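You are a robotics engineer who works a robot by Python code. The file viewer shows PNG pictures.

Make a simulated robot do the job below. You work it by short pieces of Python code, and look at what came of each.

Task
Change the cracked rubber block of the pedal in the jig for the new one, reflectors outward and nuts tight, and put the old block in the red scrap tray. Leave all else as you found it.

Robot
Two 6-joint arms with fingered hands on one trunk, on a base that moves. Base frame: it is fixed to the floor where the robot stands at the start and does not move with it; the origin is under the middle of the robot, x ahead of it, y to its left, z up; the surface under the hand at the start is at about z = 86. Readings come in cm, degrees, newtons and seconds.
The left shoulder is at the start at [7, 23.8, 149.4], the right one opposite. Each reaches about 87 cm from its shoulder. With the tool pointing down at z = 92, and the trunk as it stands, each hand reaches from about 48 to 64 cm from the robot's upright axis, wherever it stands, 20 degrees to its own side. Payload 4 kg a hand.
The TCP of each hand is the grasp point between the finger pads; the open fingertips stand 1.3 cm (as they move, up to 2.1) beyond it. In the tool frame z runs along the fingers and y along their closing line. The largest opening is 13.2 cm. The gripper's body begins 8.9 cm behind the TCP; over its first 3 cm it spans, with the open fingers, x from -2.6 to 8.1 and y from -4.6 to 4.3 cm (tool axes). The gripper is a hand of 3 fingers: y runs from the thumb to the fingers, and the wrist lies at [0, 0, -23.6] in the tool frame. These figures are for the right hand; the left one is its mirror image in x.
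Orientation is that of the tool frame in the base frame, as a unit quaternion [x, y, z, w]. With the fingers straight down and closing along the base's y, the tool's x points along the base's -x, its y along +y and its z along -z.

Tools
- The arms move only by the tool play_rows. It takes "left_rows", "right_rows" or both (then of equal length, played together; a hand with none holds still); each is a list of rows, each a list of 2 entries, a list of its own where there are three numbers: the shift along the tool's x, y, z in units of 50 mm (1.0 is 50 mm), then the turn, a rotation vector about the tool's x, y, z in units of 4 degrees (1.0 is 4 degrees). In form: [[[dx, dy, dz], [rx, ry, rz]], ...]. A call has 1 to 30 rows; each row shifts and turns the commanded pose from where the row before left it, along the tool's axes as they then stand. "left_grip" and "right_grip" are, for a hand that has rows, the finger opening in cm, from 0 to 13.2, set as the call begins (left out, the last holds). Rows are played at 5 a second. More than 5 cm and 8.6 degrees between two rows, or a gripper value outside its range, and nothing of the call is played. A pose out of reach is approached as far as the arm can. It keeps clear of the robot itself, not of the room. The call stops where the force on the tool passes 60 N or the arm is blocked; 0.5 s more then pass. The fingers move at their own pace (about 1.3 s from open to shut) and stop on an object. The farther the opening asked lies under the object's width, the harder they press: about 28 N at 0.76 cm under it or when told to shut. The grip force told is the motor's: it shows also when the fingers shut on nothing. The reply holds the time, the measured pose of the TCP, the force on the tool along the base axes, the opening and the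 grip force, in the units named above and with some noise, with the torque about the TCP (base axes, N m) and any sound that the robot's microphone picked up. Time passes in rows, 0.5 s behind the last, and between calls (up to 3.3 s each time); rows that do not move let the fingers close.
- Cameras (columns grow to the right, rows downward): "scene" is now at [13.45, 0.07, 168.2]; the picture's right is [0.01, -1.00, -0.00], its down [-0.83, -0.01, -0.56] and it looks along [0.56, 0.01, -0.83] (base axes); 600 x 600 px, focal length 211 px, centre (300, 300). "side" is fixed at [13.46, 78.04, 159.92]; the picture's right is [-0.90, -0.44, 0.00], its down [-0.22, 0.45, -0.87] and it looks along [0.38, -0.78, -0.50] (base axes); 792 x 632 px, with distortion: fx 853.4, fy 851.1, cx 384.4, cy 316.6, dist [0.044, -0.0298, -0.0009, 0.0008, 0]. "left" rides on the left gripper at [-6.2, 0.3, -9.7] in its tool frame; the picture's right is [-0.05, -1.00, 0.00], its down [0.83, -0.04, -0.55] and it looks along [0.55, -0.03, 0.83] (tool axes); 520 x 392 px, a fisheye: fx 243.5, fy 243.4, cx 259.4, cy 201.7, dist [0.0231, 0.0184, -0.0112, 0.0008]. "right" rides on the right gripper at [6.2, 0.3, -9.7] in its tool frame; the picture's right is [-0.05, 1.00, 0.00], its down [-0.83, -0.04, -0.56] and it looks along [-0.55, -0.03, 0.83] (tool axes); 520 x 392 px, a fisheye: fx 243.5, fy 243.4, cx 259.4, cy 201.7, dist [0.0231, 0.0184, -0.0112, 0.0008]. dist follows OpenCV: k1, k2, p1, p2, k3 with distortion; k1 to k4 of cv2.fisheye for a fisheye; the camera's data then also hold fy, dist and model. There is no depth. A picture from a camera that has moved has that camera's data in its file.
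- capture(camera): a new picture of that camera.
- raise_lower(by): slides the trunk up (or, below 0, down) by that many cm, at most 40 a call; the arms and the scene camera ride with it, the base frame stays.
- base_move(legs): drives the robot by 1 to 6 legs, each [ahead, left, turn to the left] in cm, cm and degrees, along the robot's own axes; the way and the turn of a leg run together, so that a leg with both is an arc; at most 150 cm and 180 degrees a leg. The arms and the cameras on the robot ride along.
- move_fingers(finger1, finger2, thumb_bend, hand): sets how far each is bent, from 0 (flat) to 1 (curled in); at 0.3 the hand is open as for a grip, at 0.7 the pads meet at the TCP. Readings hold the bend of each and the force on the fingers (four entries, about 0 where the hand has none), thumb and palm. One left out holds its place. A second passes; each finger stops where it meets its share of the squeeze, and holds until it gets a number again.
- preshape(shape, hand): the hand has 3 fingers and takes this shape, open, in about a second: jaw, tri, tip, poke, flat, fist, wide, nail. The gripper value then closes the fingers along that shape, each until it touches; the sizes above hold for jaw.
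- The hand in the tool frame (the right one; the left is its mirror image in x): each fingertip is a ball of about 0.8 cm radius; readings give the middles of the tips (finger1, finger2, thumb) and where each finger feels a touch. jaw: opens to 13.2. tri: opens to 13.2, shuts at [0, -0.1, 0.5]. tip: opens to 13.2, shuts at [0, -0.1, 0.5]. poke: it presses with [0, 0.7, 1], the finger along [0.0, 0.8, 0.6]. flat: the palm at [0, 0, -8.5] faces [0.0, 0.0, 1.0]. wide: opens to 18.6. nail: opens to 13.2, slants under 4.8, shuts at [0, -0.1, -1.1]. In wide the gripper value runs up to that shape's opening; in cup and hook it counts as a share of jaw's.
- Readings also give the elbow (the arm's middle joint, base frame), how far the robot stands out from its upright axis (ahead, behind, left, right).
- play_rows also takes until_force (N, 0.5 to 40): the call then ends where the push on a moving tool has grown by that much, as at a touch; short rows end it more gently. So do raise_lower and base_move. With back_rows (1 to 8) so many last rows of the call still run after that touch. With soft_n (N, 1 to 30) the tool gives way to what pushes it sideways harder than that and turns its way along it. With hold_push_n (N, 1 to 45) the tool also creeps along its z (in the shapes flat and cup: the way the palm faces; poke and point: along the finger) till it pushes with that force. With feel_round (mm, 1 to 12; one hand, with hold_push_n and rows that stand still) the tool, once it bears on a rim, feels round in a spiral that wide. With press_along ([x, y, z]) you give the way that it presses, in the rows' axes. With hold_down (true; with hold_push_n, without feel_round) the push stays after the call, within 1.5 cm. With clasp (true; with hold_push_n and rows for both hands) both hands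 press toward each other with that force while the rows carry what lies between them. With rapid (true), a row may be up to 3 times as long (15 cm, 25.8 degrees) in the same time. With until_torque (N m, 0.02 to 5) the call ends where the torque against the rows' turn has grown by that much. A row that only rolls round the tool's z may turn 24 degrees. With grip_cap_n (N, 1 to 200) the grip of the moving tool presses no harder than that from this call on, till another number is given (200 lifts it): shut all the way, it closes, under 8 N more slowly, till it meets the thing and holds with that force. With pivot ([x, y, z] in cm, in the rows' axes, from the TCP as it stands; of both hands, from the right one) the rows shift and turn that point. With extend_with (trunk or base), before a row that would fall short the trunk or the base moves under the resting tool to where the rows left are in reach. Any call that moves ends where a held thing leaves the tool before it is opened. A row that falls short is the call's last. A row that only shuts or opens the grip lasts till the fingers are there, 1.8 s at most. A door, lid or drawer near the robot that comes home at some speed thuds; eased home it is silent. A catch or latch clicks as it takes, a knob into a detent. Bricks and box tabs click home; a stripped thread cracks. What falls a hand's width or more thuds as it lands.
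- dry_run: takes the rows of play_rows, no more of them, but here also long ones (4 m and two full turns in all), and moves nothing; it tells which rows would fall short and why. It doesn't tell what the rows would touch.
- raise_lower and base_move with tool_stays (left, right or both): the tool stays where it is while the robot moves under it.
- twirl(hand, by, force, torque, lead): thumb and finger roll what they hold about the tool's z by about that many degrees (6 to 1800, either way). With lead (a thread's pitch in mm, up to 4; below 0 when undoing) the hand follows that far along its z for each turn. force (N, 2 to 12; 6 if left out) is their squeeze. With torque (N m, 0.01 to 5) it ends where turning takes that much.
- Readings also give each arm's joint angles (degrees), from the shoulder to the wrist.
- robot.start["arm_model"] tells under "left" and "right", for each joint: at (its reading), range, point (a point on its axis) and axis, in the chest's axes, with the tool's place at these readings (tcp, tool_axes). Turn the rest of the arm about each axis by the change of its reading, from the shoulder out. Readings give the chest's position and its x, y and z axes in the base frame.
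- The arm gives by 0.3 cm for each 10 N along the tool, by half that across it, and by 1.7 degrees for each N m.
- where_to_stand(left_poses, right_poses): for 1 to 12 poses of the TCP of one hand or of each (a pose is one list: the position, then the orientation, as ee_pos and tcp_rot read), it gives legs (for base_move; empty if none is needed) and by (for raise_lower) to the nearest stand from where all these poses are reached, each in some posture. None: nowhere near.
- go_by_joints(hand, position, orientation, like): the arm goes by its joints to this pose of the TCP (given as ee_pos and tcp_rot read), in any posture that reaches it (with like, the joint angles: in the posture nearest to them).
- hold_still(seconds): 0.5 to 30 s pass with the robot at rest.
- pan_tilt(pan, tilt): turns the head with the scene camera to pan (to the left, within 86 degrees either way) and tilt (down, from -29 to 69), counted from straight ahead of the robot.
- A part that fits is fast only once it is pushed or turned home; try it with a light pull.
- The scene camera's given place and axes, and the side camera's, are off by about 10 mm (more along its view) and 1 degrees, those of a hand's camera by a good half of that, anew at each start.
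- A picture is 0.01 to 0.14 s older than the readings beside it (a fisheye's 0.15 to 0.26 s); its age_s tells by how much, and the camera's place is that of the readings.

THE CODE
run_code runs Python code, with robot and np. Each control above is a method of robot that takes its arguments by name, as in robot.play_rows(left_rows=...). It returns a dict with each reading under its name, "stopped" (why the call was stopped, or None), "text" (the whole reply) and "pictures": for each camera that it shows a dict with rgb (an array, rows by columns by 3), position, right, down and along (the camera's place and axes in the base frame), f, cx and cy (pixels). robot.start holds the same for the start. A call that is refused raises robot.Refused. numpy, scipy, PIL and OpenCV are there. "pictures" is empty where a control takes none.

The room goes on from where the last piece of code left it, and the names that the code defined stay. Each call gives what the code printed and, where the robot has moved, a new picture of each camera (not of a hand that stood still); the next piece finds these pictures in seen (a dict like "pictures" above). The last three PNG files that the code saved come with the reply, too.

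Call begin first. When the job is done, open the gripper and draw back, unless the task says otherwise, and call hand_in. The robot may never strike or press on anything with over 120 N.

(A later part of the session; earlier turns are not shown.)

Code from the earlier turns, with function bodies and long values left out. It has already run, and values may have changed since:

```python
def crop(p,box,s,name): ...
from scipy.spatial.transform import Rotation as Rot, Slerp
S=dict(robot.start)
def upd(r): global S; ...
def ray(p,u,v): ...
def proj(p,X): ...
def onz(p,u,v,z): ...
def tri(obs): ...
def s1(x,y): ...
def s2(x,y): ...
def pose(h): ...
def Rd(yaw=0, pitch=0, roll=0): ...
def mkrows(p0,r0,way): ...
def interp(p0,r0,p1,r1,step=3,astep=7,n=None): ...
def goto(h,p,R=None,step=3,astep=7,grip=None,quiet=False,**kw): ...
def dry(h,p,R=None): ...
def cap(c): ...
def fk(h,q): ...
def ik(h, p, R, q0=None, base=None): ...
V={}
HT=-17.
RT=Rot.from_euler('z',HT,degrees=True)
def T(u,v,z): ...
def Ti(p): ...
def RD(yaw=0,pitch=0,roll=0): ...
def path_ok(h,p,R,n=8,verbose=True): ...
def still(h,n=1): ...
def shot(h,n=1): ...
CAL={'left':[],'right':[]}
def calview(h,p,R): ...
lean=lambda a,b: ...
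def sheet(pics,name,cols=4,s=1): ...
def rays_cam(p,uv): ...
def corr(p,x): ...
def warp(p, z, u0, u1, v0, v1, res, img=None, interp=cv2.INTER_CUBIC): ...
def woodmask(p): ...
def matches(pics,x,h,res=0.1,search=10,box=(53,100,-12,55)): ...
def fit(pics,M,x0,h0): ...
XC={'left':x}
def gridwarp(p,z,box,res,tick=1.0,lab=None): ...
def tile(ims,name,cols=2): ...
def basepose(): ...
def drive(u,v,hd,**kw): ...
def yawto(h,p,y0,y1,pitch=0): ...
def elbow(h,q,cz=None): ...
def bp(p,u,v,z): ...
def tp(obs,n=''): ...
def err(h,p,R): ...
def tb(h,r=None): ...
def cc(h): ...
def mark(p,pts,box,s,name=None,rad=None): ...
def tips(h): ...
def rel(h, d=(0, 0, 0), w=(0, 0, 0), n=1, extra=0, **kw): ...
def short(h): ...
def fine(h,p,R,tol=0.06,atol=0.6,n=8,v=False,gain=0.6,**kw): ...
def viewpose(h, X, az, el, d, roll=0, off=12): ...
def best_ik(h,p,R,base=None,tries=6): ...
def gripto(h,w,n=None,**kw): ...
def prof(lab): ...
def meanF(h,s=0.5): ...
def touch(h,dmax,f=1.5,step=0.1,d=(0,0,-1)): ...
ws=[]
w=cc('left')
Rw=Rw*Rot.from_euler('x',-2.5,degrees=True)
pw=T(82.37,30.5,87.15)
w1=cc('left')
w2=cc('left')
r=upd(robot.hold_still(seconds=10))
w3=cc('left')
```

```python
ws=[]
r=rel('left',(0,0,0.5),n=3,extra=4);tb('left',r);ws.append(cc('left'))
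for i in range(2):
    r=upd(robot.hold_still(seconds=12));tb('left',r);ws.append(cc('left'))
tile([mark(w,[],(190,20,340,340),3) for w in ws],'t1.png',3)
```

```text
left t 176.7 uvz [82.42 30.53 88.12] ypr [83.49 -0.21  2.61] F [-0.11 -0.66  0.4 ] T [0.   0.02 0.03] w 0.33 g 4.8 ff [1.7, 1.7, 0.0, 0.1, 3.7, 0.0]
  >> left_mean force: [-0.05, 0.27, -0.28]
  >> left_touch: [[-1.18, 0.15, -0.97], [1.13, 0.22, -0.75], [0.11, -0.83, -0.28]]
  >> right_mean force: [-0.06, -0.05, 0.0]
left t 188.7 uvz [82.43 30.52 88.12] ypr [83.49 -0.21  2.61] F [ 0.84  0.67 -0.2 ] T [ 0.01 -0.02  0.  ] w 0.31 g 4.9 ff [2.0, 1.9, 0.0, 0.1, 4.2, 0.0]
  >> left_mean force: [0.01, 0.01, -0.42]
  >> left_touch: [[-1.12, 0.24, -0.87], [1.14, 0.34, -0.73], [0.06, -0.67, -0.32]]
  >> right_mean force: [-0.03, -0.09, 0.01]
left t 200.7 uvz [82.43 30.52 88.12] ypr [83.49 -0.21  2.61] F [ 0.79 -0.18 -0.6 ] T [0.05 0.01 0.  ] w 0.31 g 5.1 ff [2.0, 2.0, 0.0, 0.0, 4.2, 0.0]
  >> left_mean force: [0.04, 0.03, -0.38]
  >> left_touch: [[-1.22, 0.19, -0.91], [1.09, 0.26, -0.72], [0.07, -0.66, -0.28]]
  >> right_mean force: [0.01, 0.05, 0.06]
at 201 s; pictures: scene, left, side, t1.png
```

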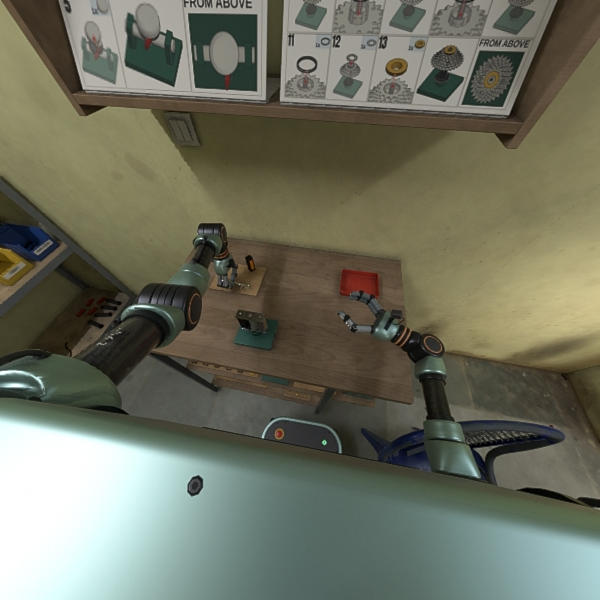

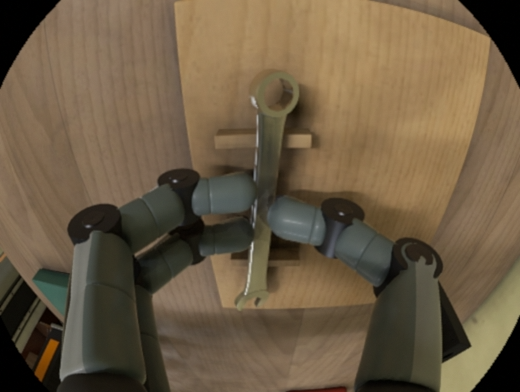

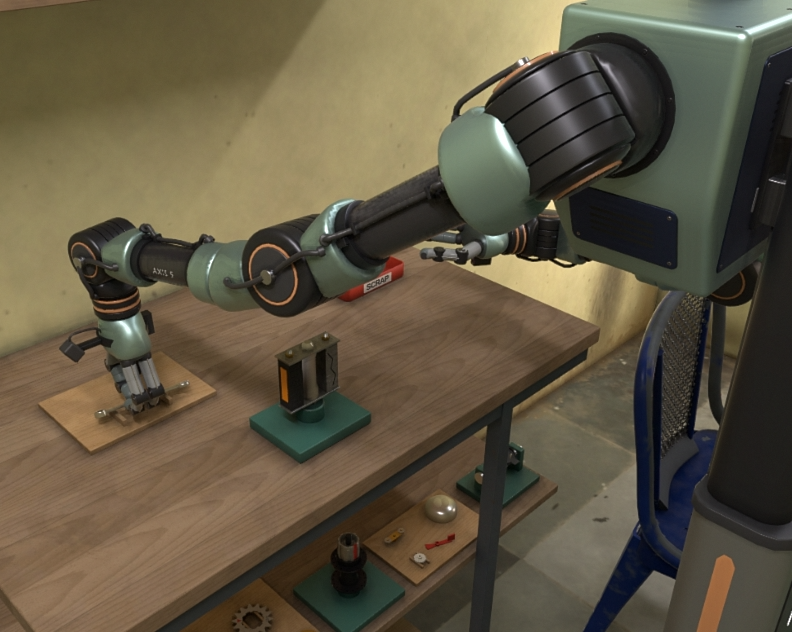

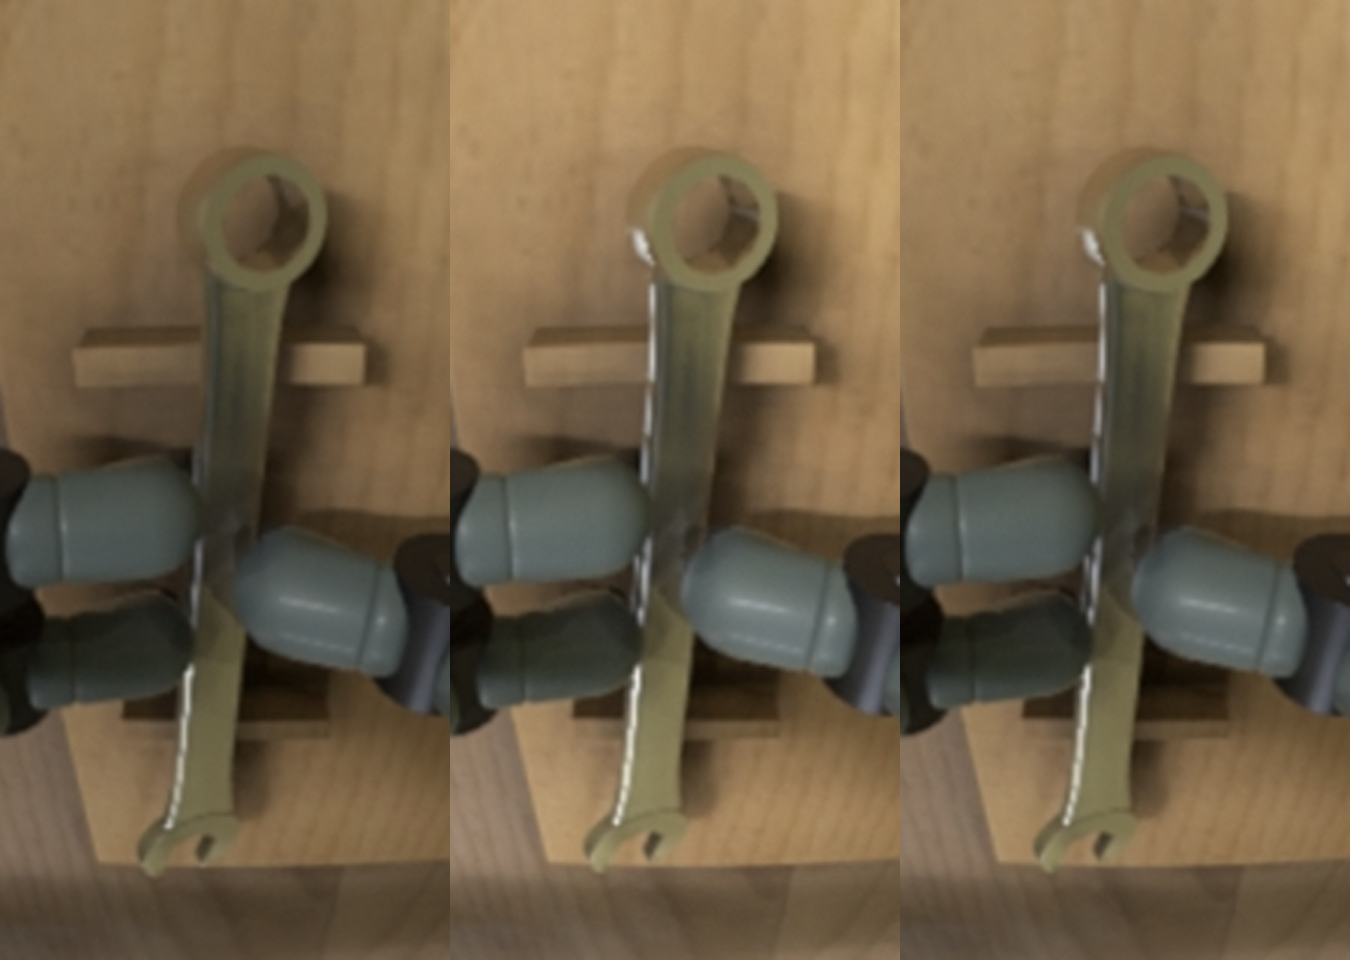

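```python
def Rside(al,pitch=0,roll=0):
    # right hand level, pointing at azimuth al; fingers on top, camera at azimuth al+90; pitch>0 points the fingers down
    a=np.radians(al);z=np.array([np.cos(a),np.sin(a),0]);x=np.array([-np.sin(a),np.cos(a),0]);y=np.cross(z,x)
    return RT*Rot.from_matrix(np.stack([x,y,z],1))*Rot.from_euler('x',pitch,degrees=True)*Rot.from_euler('z',roll,degrees=True)
print(Ti(Rside(90,10).apply([0,0,1])),Ti(Rside(90,10).apply([0,1,0])))
RL=RD(-15)*Rot.from_euler('x',30,degrees=True)
print('left z',Ti(RL.apply([0,0,1])),'width dir',Ti(RL.apply([0,np.cos(np.radians(30)),-.5])))
b=S['chest position']
for cz in (137,143,149):
  for u,v in ((76,-3),(74,2)):
    base=(b[0],b[1],HT+.2,cz)
    ql,e=ik('left',T(u,v,100),RL,[30,0,0,70,0,-90,70],base)
    qr,e2=ik('right',T(u-4.5,v+1,100),Rside(75),[10,0,0,70,90,-60,-120],base)
    print(cz,u,v,ql,round(e,2),elbow('left',ql,cz)[3],qr,round(e2,2),elbow('right',qr,cz)[3])
print(S['right_joint angles'])
```

```text
[ 0.    0.98 -0.17] [0.   0.17 0.98]
left z [-0.13 -0.48 -0.87] width dir [0.26 0.97 0.  ]
137 76 -3 [  35.79  -12.52    0.     71.74   21.08 -111.1    89.78] 0.0 [ 48.27  10.94 113.4 ] [  6.48  -6.42   0.    78.16  85.13 -73.56 -95.35] 0.0 [ 34.09 -26.06 105.74]
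137 74 2 [  31.19   -6.53    0.     80.16   26.81 -115.     89.42] 0.3 [ 46.6   14.25 111.34] [  3.16 -13.86   0.    80.41  77.98 -72.61 -96.28] 0.0 [ 32.23 -21.96 106.14]
143 76 -3 [  33.99  -11.52    0.     63.87   20.63 -102.36   85.49] 0.0 [ 47.59  11.49 118.67] [  10.02   -5.4     0.     62.45   89.89  -73.03 -108.06] 0.0 [ 36.03 -26.63 112.15]
143 74 2 [  29.03   -6.11    0.     72.94   25.15 -107.24   84.6 ] 0.0 [ 45.63  14.48 116.62] [   6.78  -11.58    0.     65.07   84.29  -70.7  -108.56] 0.0 [ 34.21 -23.21 112.22]
149 76 -3 [ 34.62 -10.4    0.    52.1   21.08 -92.11  81.03] 0.0 [ 47.92  12.11 124.79] [  18.63   -4.52    0.     37.79   95.86  -73.83 -124.83] 0.0 [ 40.57 -27.11 119.73]
149 74 2 [ 28.69  -5.48   0.    62.65  24.67 -97.71  79.77] 0.0 [ 45.49  14.83 122.48] [  14.81   -9.66    0.     42.08   92.12  -70.17 -124.58] 0.0 [ 38.49 -24.26 119.27]
[-3.6, 9.7, 0.0, 89.0, 107.4, -65.8, -7.3]
at 201 s; pictures: none, as the robot has not moved
```

```python
def okheld(h='left'):
    return S[h+'_width']>0.15
r=upd(robot.raise_lower(by=6));tb('left',r)
pr=T(68,-15,102);RR=Rside(75)
if path_ok('right',pr,RR)<0.5: goto('right',pr,RR,grip=3)
if okheld():
    r=rel('left',(-3,0,5),n=5);tb('left',r)
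if okheld() and path_ok('left',T(76,8,100),RD(20))<0.5:
    r=goto('left',T(76,8,100),RD(20),step=1.5,astep=5)
if okheld() and path_ok('left',T(76,-1,100),RL)<0.5:
    r=goto('left',T(76,-1,100),RL,step=1.2,astep=4)
upd(robot.hold_still(seconds=.5))
```

```text
left t 202.0 uvz [82.55 30.59 94.17] ypr [83.49 -0.21  2.61] F [-0.53 -1.   -0.6 ] T [ 0.04 -0.02 -0.05] w 0.31 g 5.3 ff [2.0, 2.0, 0.0, 0.1, 4.3, 0.0]
  >> left_touch: [[-1.19, 0.23, -0.93], [1.12, 0.18, -0.66], [0.11, -0.75, -0.36]]
ik [   2.32   11.06    0.     74.07  104.15  -78.48 -103.59] 0.0
right t 205.0 uvz [ 68.13 -14.92 101.89] ypr [-15.18  -0.02  90.08] F [-0.19 -0.06 -0.3 ] T [0.03 0.01 0.  ] w 2.86 g 0.0 ff [0.1, 0.1, 0.0, 0.0, 0.1, 0.0]
  >> left_touch: [[-1.23, 0.2, -0.84], [1.15, 0.33, -0.72], [0.15, -0.73, -0.31]]
left t 206.6 uvz [79.37 30.6  99.17] ypr [83.49 -0.21  2.61] F [-0.34  0.42 -0.7 ] T [ 0.06 -0.02 -0.01] w 0.31 g 4.5 ff [2.1, 1.9, 0.0, 0.0, 4.1, 0.1]
  >> left_touch: [[-1.09, 0.18, -0.91], [1.14, 0.12, -0.83], [0.02, -0.76, -0.32]]
ik [  28.19  -14.03    0.     78.07  -12.9  -106.61  113.03] 0.0
left t 210.5 uvz [76.2   9.03 99.89] ypr [22.96  0.23 -0.01] F [ 0.52  0.68 -0.5 ] T [-0.01  0.01 -0.02] w 0.31 g 4.9 ff [2.0, 1.9, 0.0, 0.0, 4.1, 0.0]
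  >> left_touch: [[-1.14, 0.15, -0.89], [1.08, 0.16, -0.66], [-0.02, -0.76, -0.26]]
  >> left hand out of reach, approached as far as the arm can: row 16 (row 16: the arm would meet the robot's body; short by 1.2 cm and 3.0 degrees)
ik [  33.54   -8.83    0.     64.6    22.8  -102.84   84.57] 0.0
left t 213.5 uvz [ 75.83  -0.82 100.  ] ypr [-14.8   -0.27 -29.97] F [ 0.43 -0.71 -1.4 ] T [ 0.01 -0.01 -0.02] w 0.32 g 4.6 ff [1.7, 1.7, 0.1, 0.0, 3.7, 0.0]
  >> left_touch: [[-1.2, 0.18, -0.9], [1.08, 0.16, -0.67], [-0.04, -0.82, -0.27]]
at 214 s; pictures: scene, right, left, side
```

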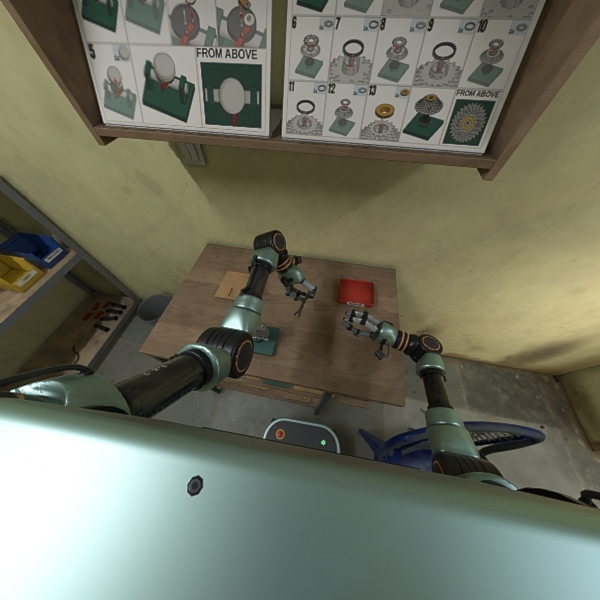

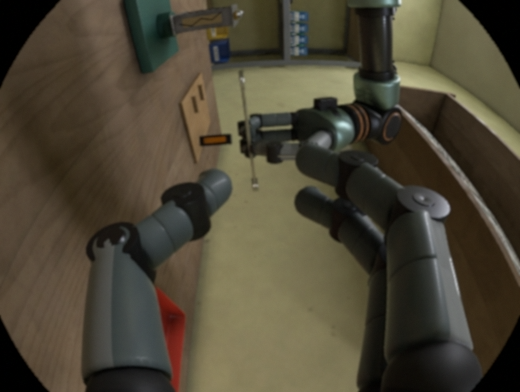

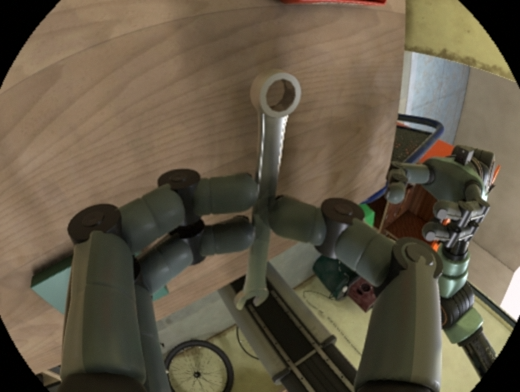

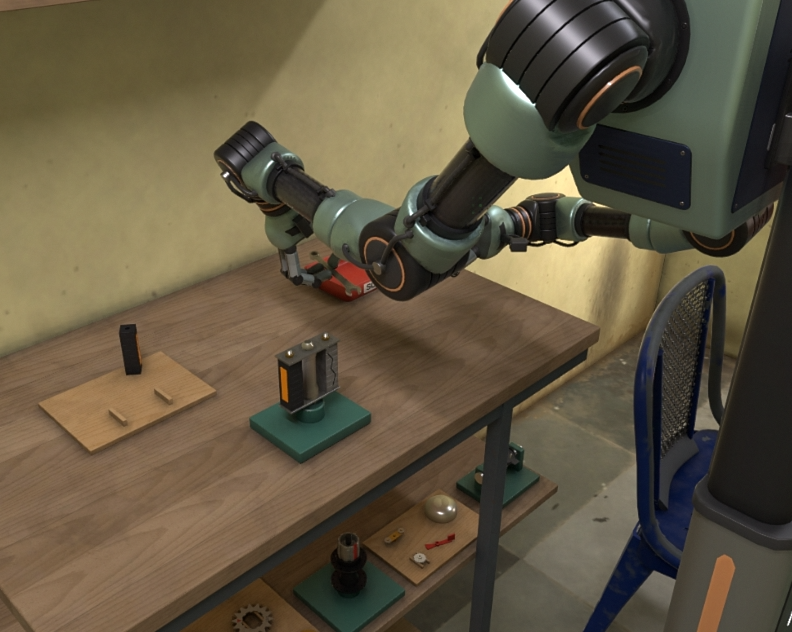

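```python
CAL['right']=[]
V['h1']=cap('right');V['h1l']=cc('left')
for u,v,z,yaw,a,b in [(72,-20,104,20,25,30),(76,-20,101,0,5,0),(76,-20,101,45,0,0),(76,-20,100,-45,0,0),(75,-20,101,-90,0,-10),(76,-20,100,-140,0,0),(76,-20,101,-200,5,0),(75,-20,103,-110,15,15),(74,-20,101,0,10,0)]:
    calview('right',T(u,v,z),lean(a,b)*RD(yaw))
x=np.zeros(6);h=86.
for search in (14,8,4):
    M=matches(CAL['right'],x,h,search=search,res=0.1,box=(52,110,-33,15));x,h=fit(CAL['right'],M,x,h)
XC['right']=x
pr=T(68,-15,102)
goto('right',T(70,-18,103),lean(10,45)*RD(30))
if path_ok('right',pr,RR)<0.5: goto('right',pr,RR,grip=3)
```

```text
0 [ 72.06 -20.04 104.28] [ 52.94 -43.83 108.33] 0.196
1 [ 74.29 -19.93 102.3 ] [ 56.43 -40.95 109.76] 0.181
2 [ 74.3  -20.08 102.33] [ 56.55 -41.14 109.68] 0.182
3 [ 74.3  -20.08 102.34] [ 56.54 -41.14 109.68] 0.199
4 [ 74.3  -20.08 102.34] [ 56.54 -41.14 109.68] 0.2
5 [ 74.3  -20.08 102.34] [ 56.54 -41.14 109.68] 0.201
skip [ 76. -20. 101.]
6 [ 75.04 -19.86 102.93] [ 66.5  -37.91 113.98] 0.205
7 [ 74.63 -19.87 102.12] [ 62.86 -35.92 112.11] 0.207
613 [-0.191, -0.139, 0.101, -0.195, 0.394, 0.222, 86.052] med 0.47 sd [0.083, 0.057, 0.078, 0.022, 0.038, 0.078, 0.122]
650 [-0.216, -0.189, 0.19, -0.194, 0.363, 0.085, 85.867] med 0.58 sd [0.065, 0.051, 0.072, 0.022, 0.032, 0.07, 0.108]
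677 [-0.198, -0.188, 0.153, -0.177, 0.382, 0.107, 85.884] med 0.5 sd [0.066, 0.048, 0.069, 0.019, 0.031, 0.064, 0.105]
right t 232.8 uvz [ 70.01 -17.98 102.98] ypr [23.97 30.03 36.65] F [-0.69 -0.84 -0.6 ] T [ 0.    0.02 -0.01] w 2.86 g 0.0 ff [0.0, 0.0, 0.0, 0.1, 0.0, 0.0]
  >> left_touch: [[-1.24, 0.22, -0.93], [1.04, 0.26, -0.76], [0.04, -0.78, -0.33]]
ik [   2.66   10.87    0.     73.51  103.96  -78.54 -103.81] 0.0
right t 235.3 uvz [ 68.12 -15.19 101.91] ypr [-14.67  -0.09  89.72] F [-0.21  0.35 -0.4 ] T [-0.01  0.01  0.  ] w 2.86 g 0.0 ff [0.1, 0.2, 0.0, 0.1, 0.1, 0.1]
  >> left_touch: [[-1.17, 0.22, -0.87], [1.14, 0.28, -0.62], [-0.01, -0.8, -0.3]]
at 235 s; pictures: scene, side
```

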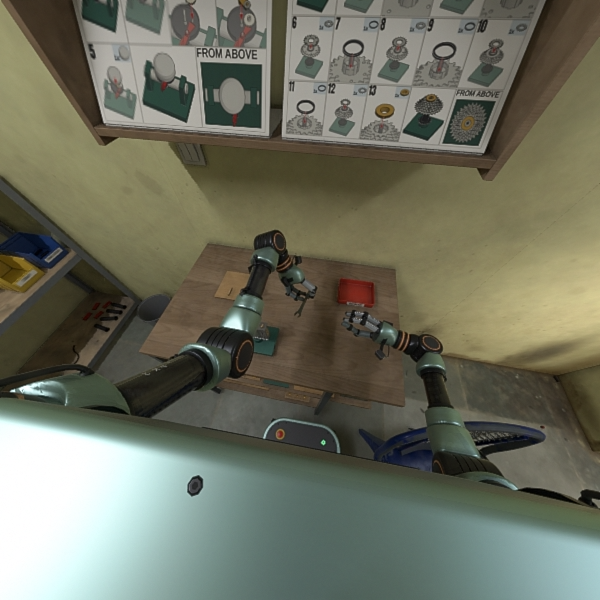

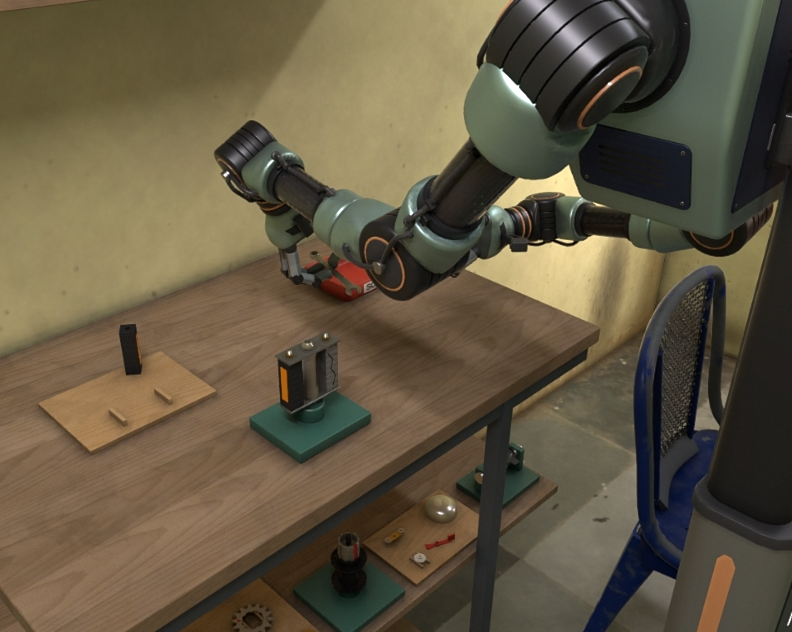

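```python
pL,RLm=pose('left')
def L2B(x):return pose('left')[0]+pose('left')[1].apply(x)
g=L2B([4.6,-0.25,-0.35])
print(Ti(g))
pr=g-RR.apply([0,0,4.5])
goto('right',pr,RR,step=2);print(fine('right',pr,RR,tol=0.15))
upd(robot.hold_still(seconds=.5))
a=cc('right');b_=cc('left')
pts=[L2B([x,-0.25,-0.55+0.04*x]) for x in (-4.8,0,4.6,7.5)]
mark(a,pts+list(tips('right')),(170,20,370,300),4,'t1.png')
mark(b_,pts+list(tips('right')),(200,60,420,340),4,'t2.png')
```

```text
[ 71.43   0.22 100.4 ]
right t 237.1 uvz [ 70.2   -4.08 100.52] ypr [-15.02   0.13  90.12] F [-0.81 -0.77 -0.5 ] T [0.01 0.01 0.  ] w 2.86 g 0.2 ff [0.0, 0.0, 0.0, 0.1, 0.0, 0.0]
  >> left_touch: [[-1.19, 0.19, -0.88], [1.07, 0.26, -0.63], [0.01, -0.88, -0.28]]
[0.14 0.18]
at 238 s; pictures: scene, right, side, t1.png, t2.png
```

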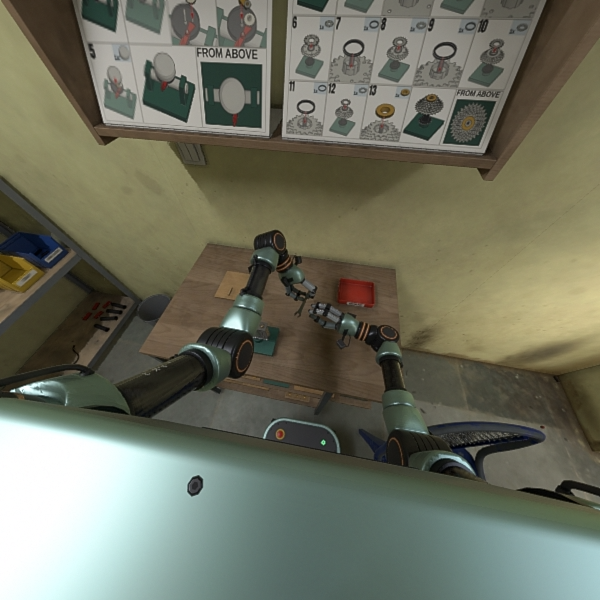

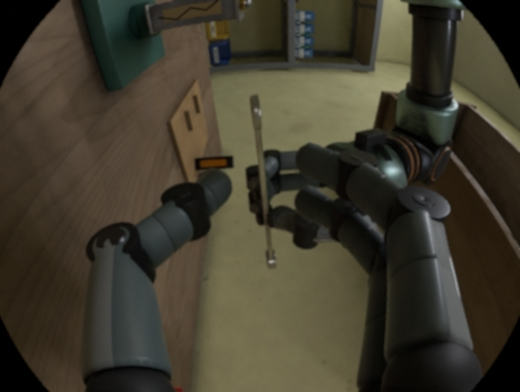

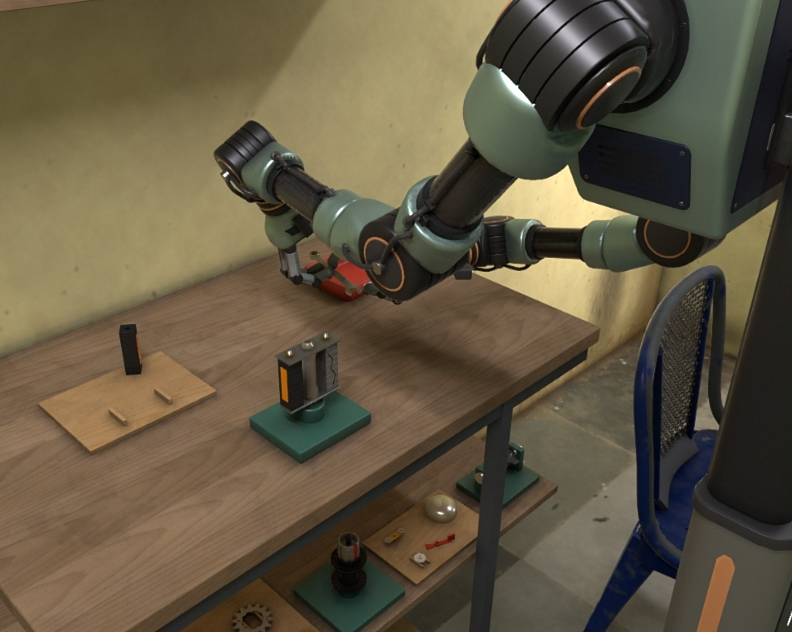

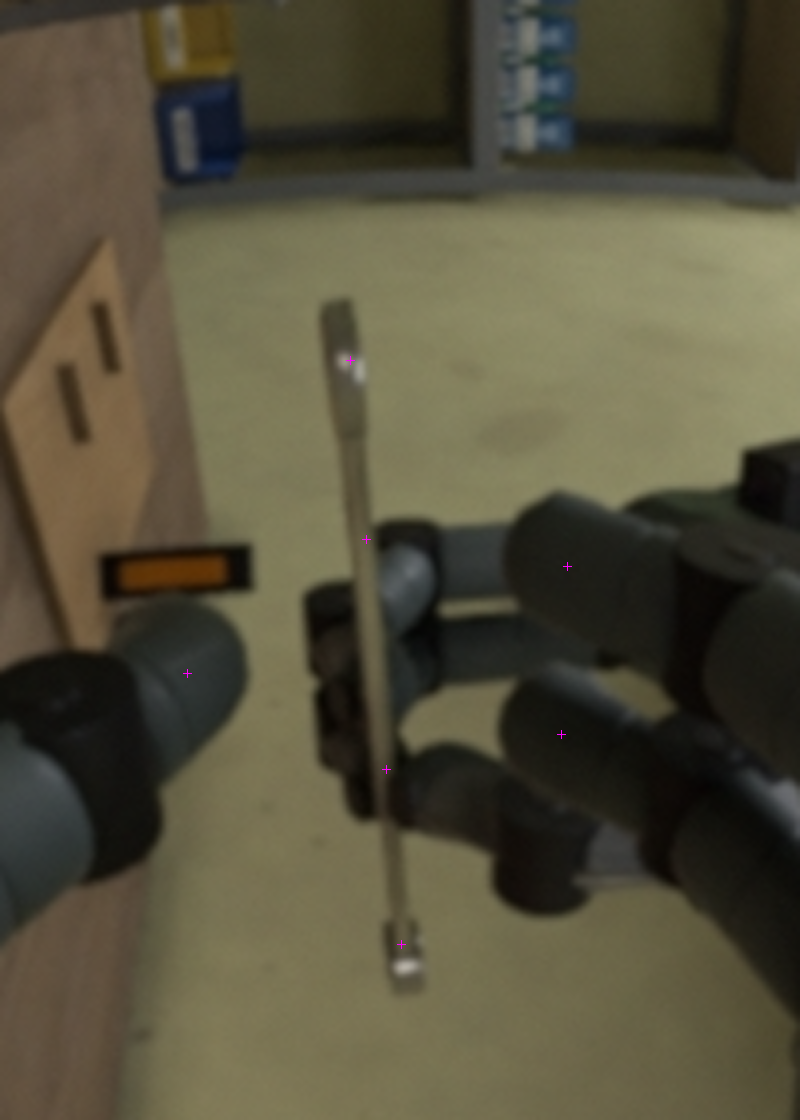

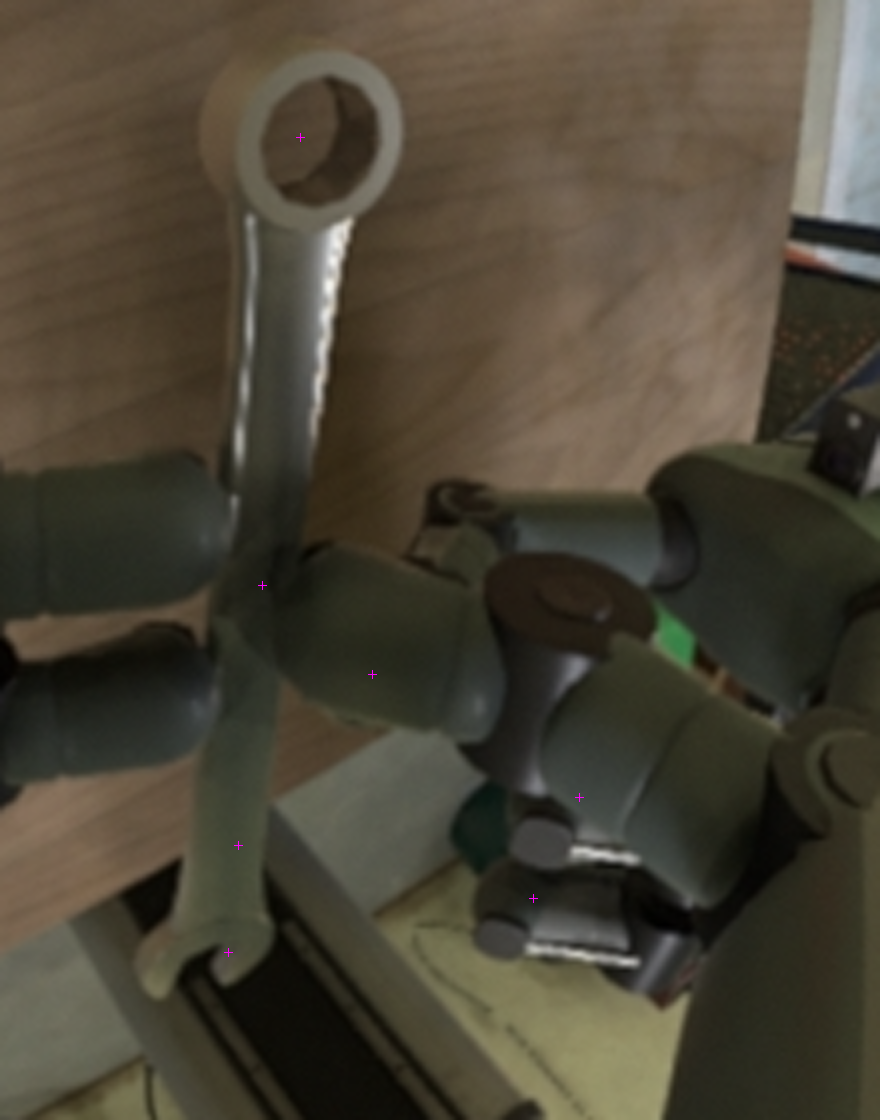

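```python
def px(p,box,s,x,y):return (p,box[0]+(x+.5)/s-.5,box[1]+(y+.5)/s-.5)
ring,e=tri([px(a,(170,20),4,405,957),px(b_,(200,60),4,301,135)]);print(Ti(ring),e)
neck,e=tri([px(a,(170,20),4,351,440),px(b_,(200,60),4,221,917)]);print(Ti(neck),e)
pL,RLm=pose('left');print(RLm.inv().apply(ring-pL),RLm.inv().apply(neck-pL),np.linalg.norm(neck-ring))
ax=(neck-ring)/np.linalg.norm(neck-ring);print(Ti(ax))
zz=RR.apply([0,0,1]);zz=zz-ax*(zz@ax);zz/=np.linalg.norm(zz)
RG=Rot.from_matrix(np.stack([ax,np.cross(zz,ax),zz],1))
g=ring+ax*9.2
pg=g-RG.apply([0,-0.05,0.45])
print(Ti(pg),RLm.inv().apply(g-pL))
goto('right',pg-RG.apply([0,0,2.2]),RG,step=1,grip=2.0);print(fine('right',pg-RG.apply([0,0,2.2]),RG,tol=0.1))
r=goto('right',pg,RG,step=0.4,until_force=2);print(fine('right',pg,RG,tol=0.07))
upd(robot.hold_still(seconds=.5));tb('right');tb('left')
a=cc('right');b_=cc('left')
mark(a,[ring,neck]+list(tips('right')),(170,40,370,320),4,'t1.png')
mark(b_,[ring,neck]+list(tips('right')),(180,150,380,340),5,'t2.png')
```

```text
[ 80.66  -2.08 100.69] [0.14, 0.14]
[ 69.9    0.83 100.3 ] [0.07, 0.07]
[-4.9  -0.37 -0.69] [ 6.24 -0.07 -0.35] 11.151035829028025
[-0.96  0.26 -0.04]
[ 71.67  -0.11 100.42] [ 4.29 -0.12 -0.41]
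right t 238.6 uvz [ 71.15  -2.36 100.36] ypr [-15.28   1.88  90.21] F [-0.08 -0.76  0.4 ] T [ 0.03 -0.    0.01] w 2.0 g 0.1 ff [0.0, 0.0, 0.0, 0.0, 0.0, 0.0]
  >> left_touch: [[-1.21, 0.22, -0.88], [1.11, 0.3, -0.68], [-0.01, -0.77, -0.28]]
[0.07 0.24]
right t 241.9 uvz [ 71.68  -0.05 100.35] ypr [-15.19   1.94  90.31] F [-0.41 -1.07  0.9 ] T [0.   0.   0.01] w 1.99 g 0.1 ff [0.1, 0.0, 0.0, 0.0, 0.1, 0.0]
  >> left_touch: [[-1.17, 0.15, -0.83], [1.04, 0.33, -0.68], [-0.01, -0.85, -0.34]]
[0.07 0.24]
right t 243.5 uvz [ 71.67  -0.14 100.48] ypr [-15.21   1.96  90.23] F [ 0.6  -0.24 -0.1 ] T [ 0.03 -0.06 -0.02] w 1.99 g 0.1 ff [0.0, 0.0, 0.0, 0.0, 0.1, 0.0]
left t 243.5 uvz [75.91 -0.85 99.94] ypr [-14.69  -0.27 -30.08] F [-0.17 -0.47 -0.7 ] T [ 0.   -0.01  0.01] w 0.34 g 5.0 ff [2.2, 2.4, 0.1, 0.0, 4.5, 0.1]
at 244 s; pictures: scene, right, side, t1.png, t2.png
```

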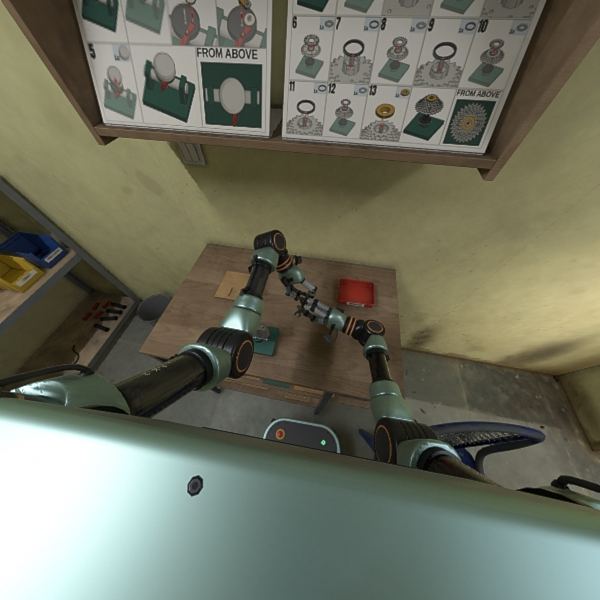

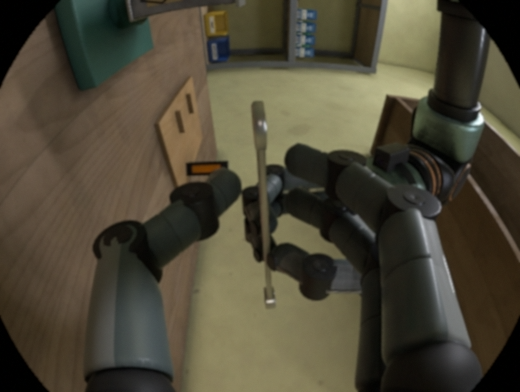

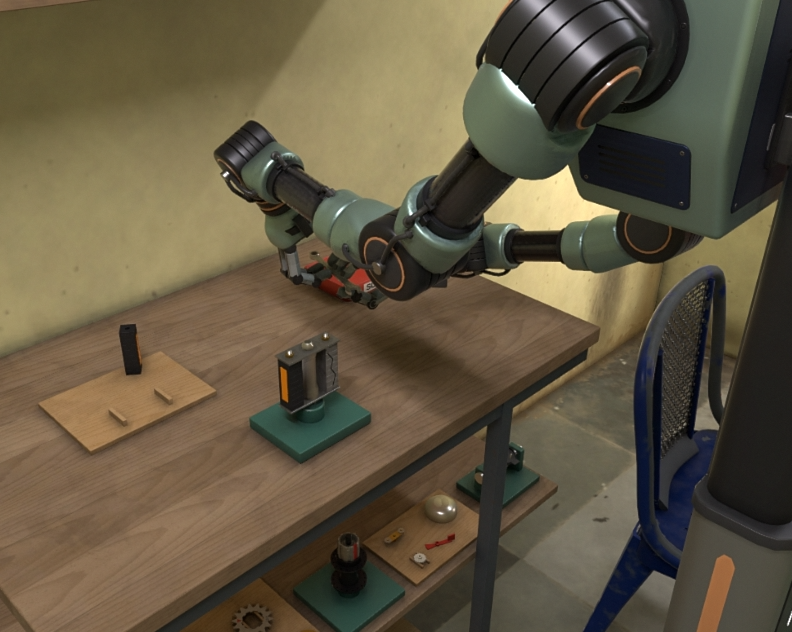

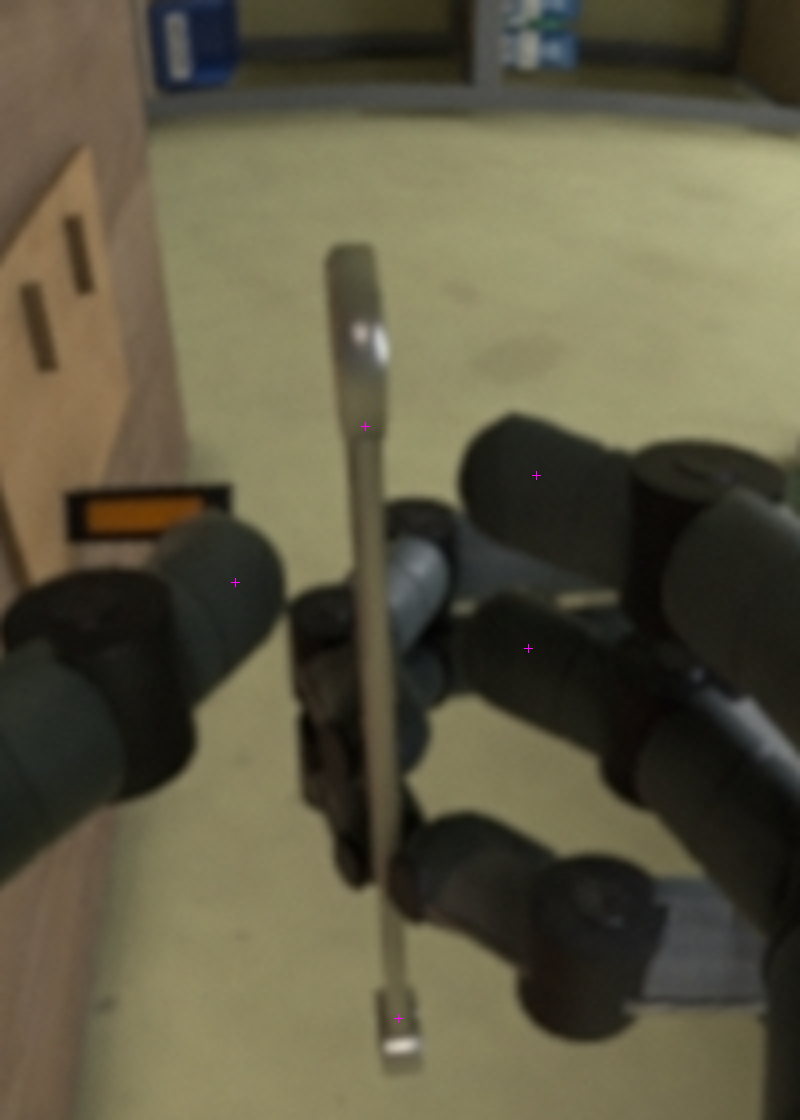

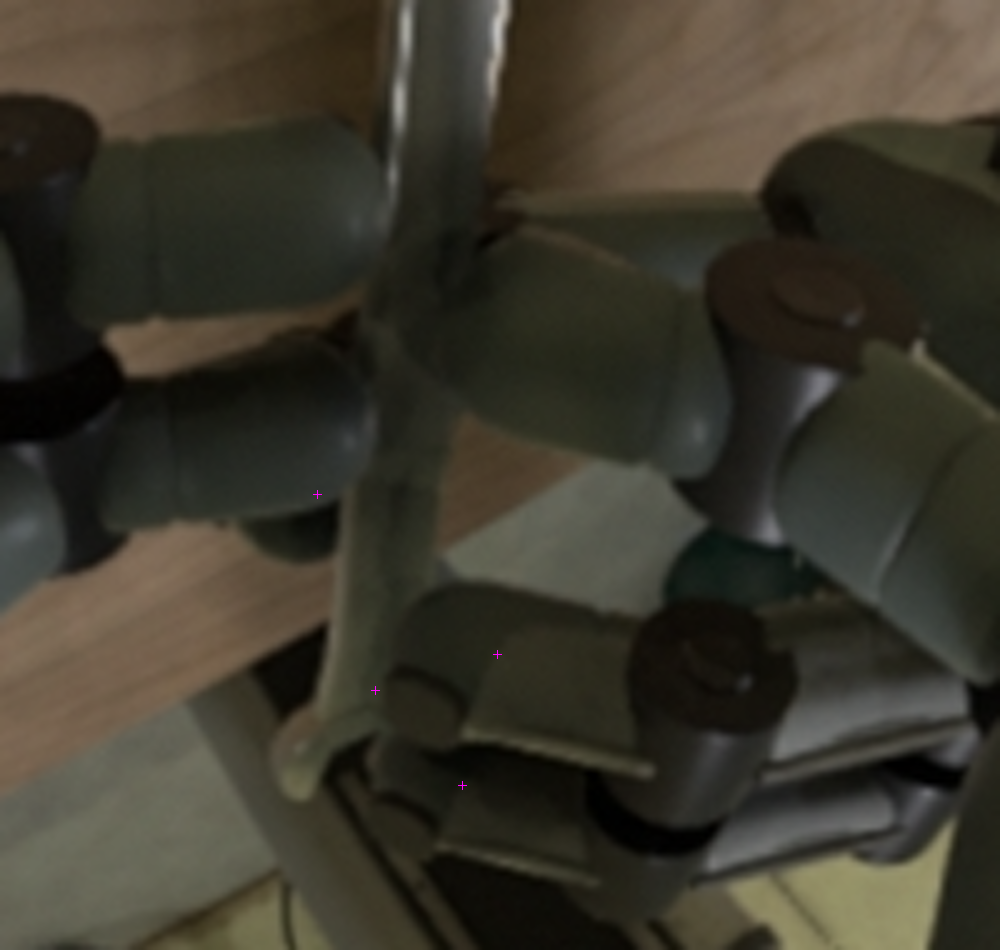

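```python
pg2=pg-RG.apply([0,0,0.1]);print(fine('right',pg2,RG,tol=0.06,n=5))
r=gripto('right',0,9,grip_cap_n=7);tb('right',r);print(S['right_fingertips']);tb('left')
r=gripto('right',0,5,grip_cap_n=14);tb('right',r);print(S['right_fingertips']);tb('left')
a=cc('right');b_=cc('left')
mark(a,[ring,neck]+list(tips('right')),(170,40,370,320),3,'t1.png')
mark(b_,[ring,neck]+list(tips('right')),(180,60,380,340),3,'t2.png')
```

```text
[0.12 0.15]
right t 248.5 uvz [ 71.58  -0.1  100.41] ypr [-15.28   2.08  90.1 ] F [ 0.16  0.15 -1.  ] T [ 0.01  0.   -0.02] w 0.18 g 6.6 ff [2.6, 2.6, 0.0, 0.0, 5.4, 0.0]
  >> left_mean force: [-0.15, -0.17, -0.38]
  >> left_touch: [[-1.25, 0.19, -0.85], [1.07, 0.11, -0.68], [0.37, -0.83, -0.19]]
  >> right_mean force: [0.12, 0.23, 0.04]
  >> right_touch: [[1.13, 0.09, 0.44], [-1.2, 0.11, 0.35], [0.07, -0.18, 0.33]]
[[1.23, 0.81, 0.53], [-1.22, 0.84, 0.5], [-0.03, -0.86, 0.38]]
left t 248.5 uvz [75.9  -0.88 99.94] ypr [-14.69  -0.27 -30.08] F [-0.35 -0.21  0.  ] T [-0.    0.01  0.01] w 0.29 g 5.3 ff [2.1, 2.2, 0.1, 0.1, 5.0, 0.0]
right t 249.6 uvz [ 71.58  -0.1  100.41] ypr [-15.28   2.08  90.1 ] F [-0.05  0.51  0.  ] T [ 0.    0.   -0.01] w 0.1 g 14.1 ff [6.1, 6.2, 0.1, 0.1, 12.6, 0.0]
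  >> left_mean force: [0.07, -0.66, -0.06]
  >> left_touch: [[-1.11, 0.23, -0.79], [1.07, 0.18, -0.78], [0.33, -0.82, -0.32]]
  >> right_mean force: [0.42, 0.38, -0.09]
  >> right_touch: [[1.27, 0.2, 0.43], [-1.2, 0.23, 0.36], [-0.06, -0.21, 0.44]]
[[1.22, 0.69, 0.45], [-1.18, 0.66, 0.54], [0.02, -0.84, 0.23]]
left t 249.6 uvz [75.9  -0.88 99.94] ypr [-14.69  -0.27 -30.08] F [-0.54 -0.27  0.3 ] T [-0.02 -0.02  0.04] w 0.29 g 5.1 ff [2.1, 2.1, 0.0, 0.1, 4.9, 0.0]
at 250 s; pictures: scene, right, side, t1.png, t2.png
```

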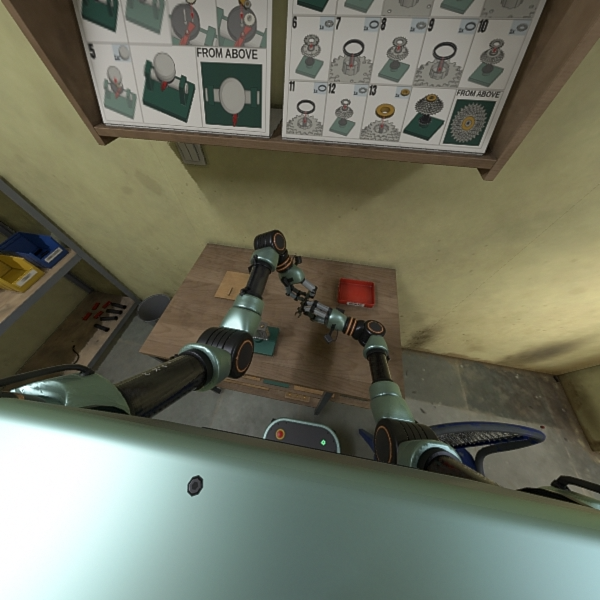

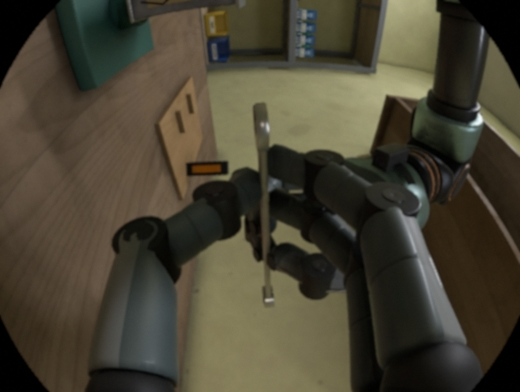

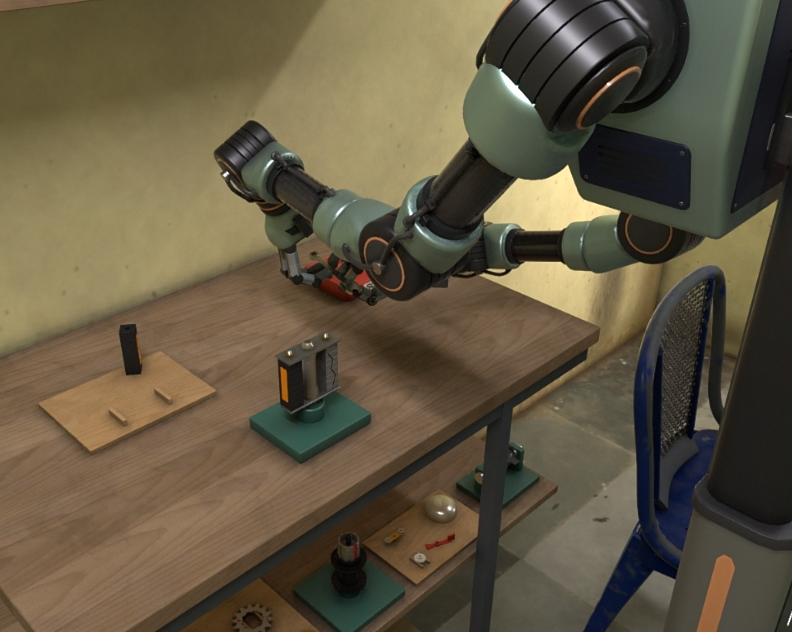

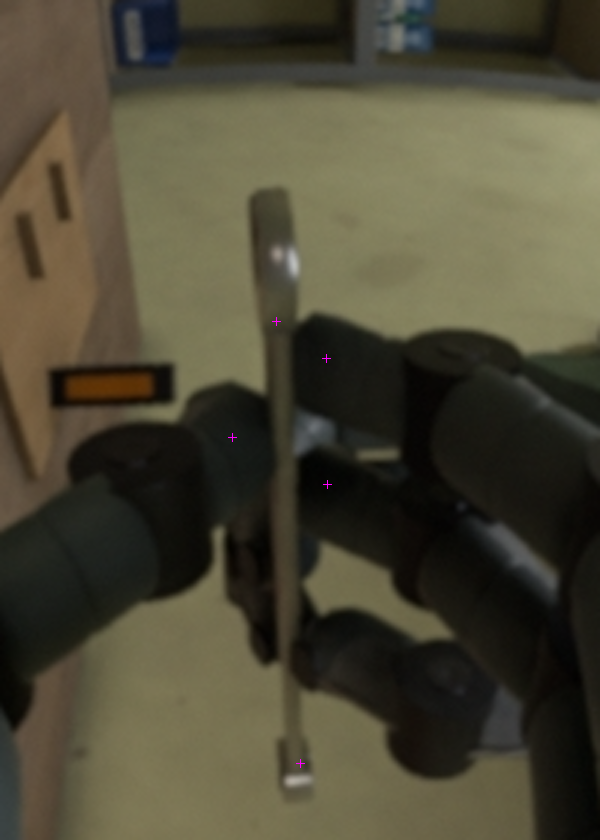

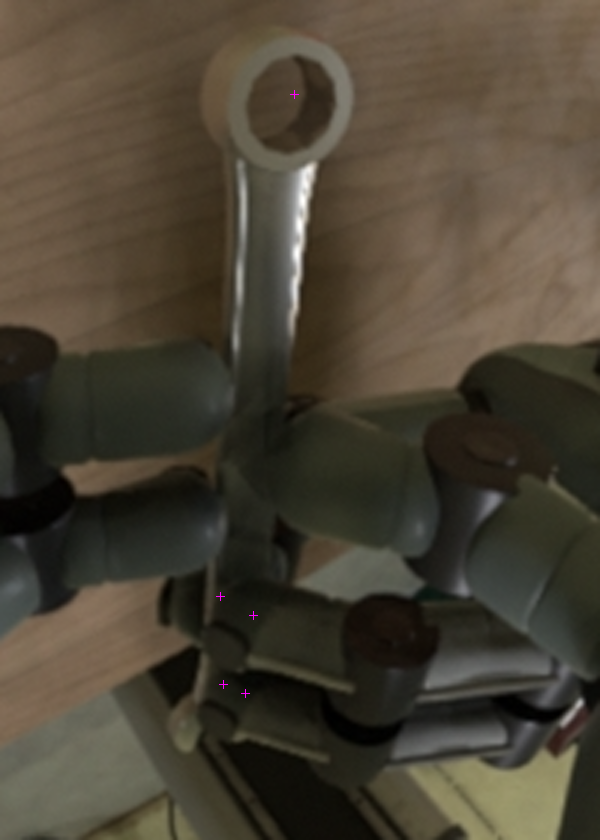

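```python
r=gripto('right',0,5,grip_cap_n=200);tb('right',r)
r=gripto('left',1.0,5);tb('left',r)
b1=cc('left');a1=cc('right')
r=upd(robot.hold_still(seconds=10));tb('right',r)
b2=cc('left');a2=cc('right')
tile([mark(w,[ring,neck],(200,60,340,340),3) for w in (b1,b2)]+[mark(w,[],(200,60,340,340),3) for w in (a2,)],'t1.png',3)
```

```text
right t 250.7 uvz [ 71.57  -0.09 100.41] ypr [-15.28   1.88  90.21] F [-0.23  1.08 -0.4 ] T [0.01 0.08 0.03] w 0.15 g 28.2 ff [12.2, 12.1, 0.0, 0.1, 24.6, 0.1]
  >> left_mean force: [-0.39, -0.55, -0.12]
  >> left_touch: [[-1.22, 0.2, -0.81], [1.11, 0.21, -0.74], [0.52, -0.84, -0.24]]
  >> right_mean force: [0.53, 0.69, 0.21]
  >> right_touch: [[1.12, 0.23, 0.35], [-1.27, 0.22, 0.44], [0.09, -0.08, 0.29]]
left t 252.5 uvz [75.91 -0.85 99.96] ypr [-14.69  -0.27 -30.08] F [-0.22  0.04 -0.3 ] T [-0.02  0.02  0.02] w 1.05 g 0.1 ff [0.0, 0.1, 0.1, 0.0, 0.1, 0.0]
  >> left_mean force: [-0.24, -0.1, 0.08]
  >> right_mean force: [0.12, 0.21, 0.15]
  >> right_touch: [[1.2, 0.19, 0.45], [-1.12, 0.17, 0.38], [-0.02, -0.21, 0.38]]
right t 262.5 uvz [ 71.57  -0.12 100.41] ypr [-15.28   1.88  90.21] F [-0.1  -0.35 -0.3 ] T [-0.02  0.    0.02] w 0.12 g 28.3 ff [12.0, 12.9, 0.1, 0.0, 25.5, 0.1]
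  >> left_mean force: [0.02, 0.02, 0.03]
  >> right_mean force: [-0.06, -0.06, -0.12]
  >> right_touch: [[1.23, 0.13, 0.35], [-1.11, 0.21, 0.44], [0.03, -0.18, 0.51]]
at 263 s; pictures: scene, left, side, t1.png
```

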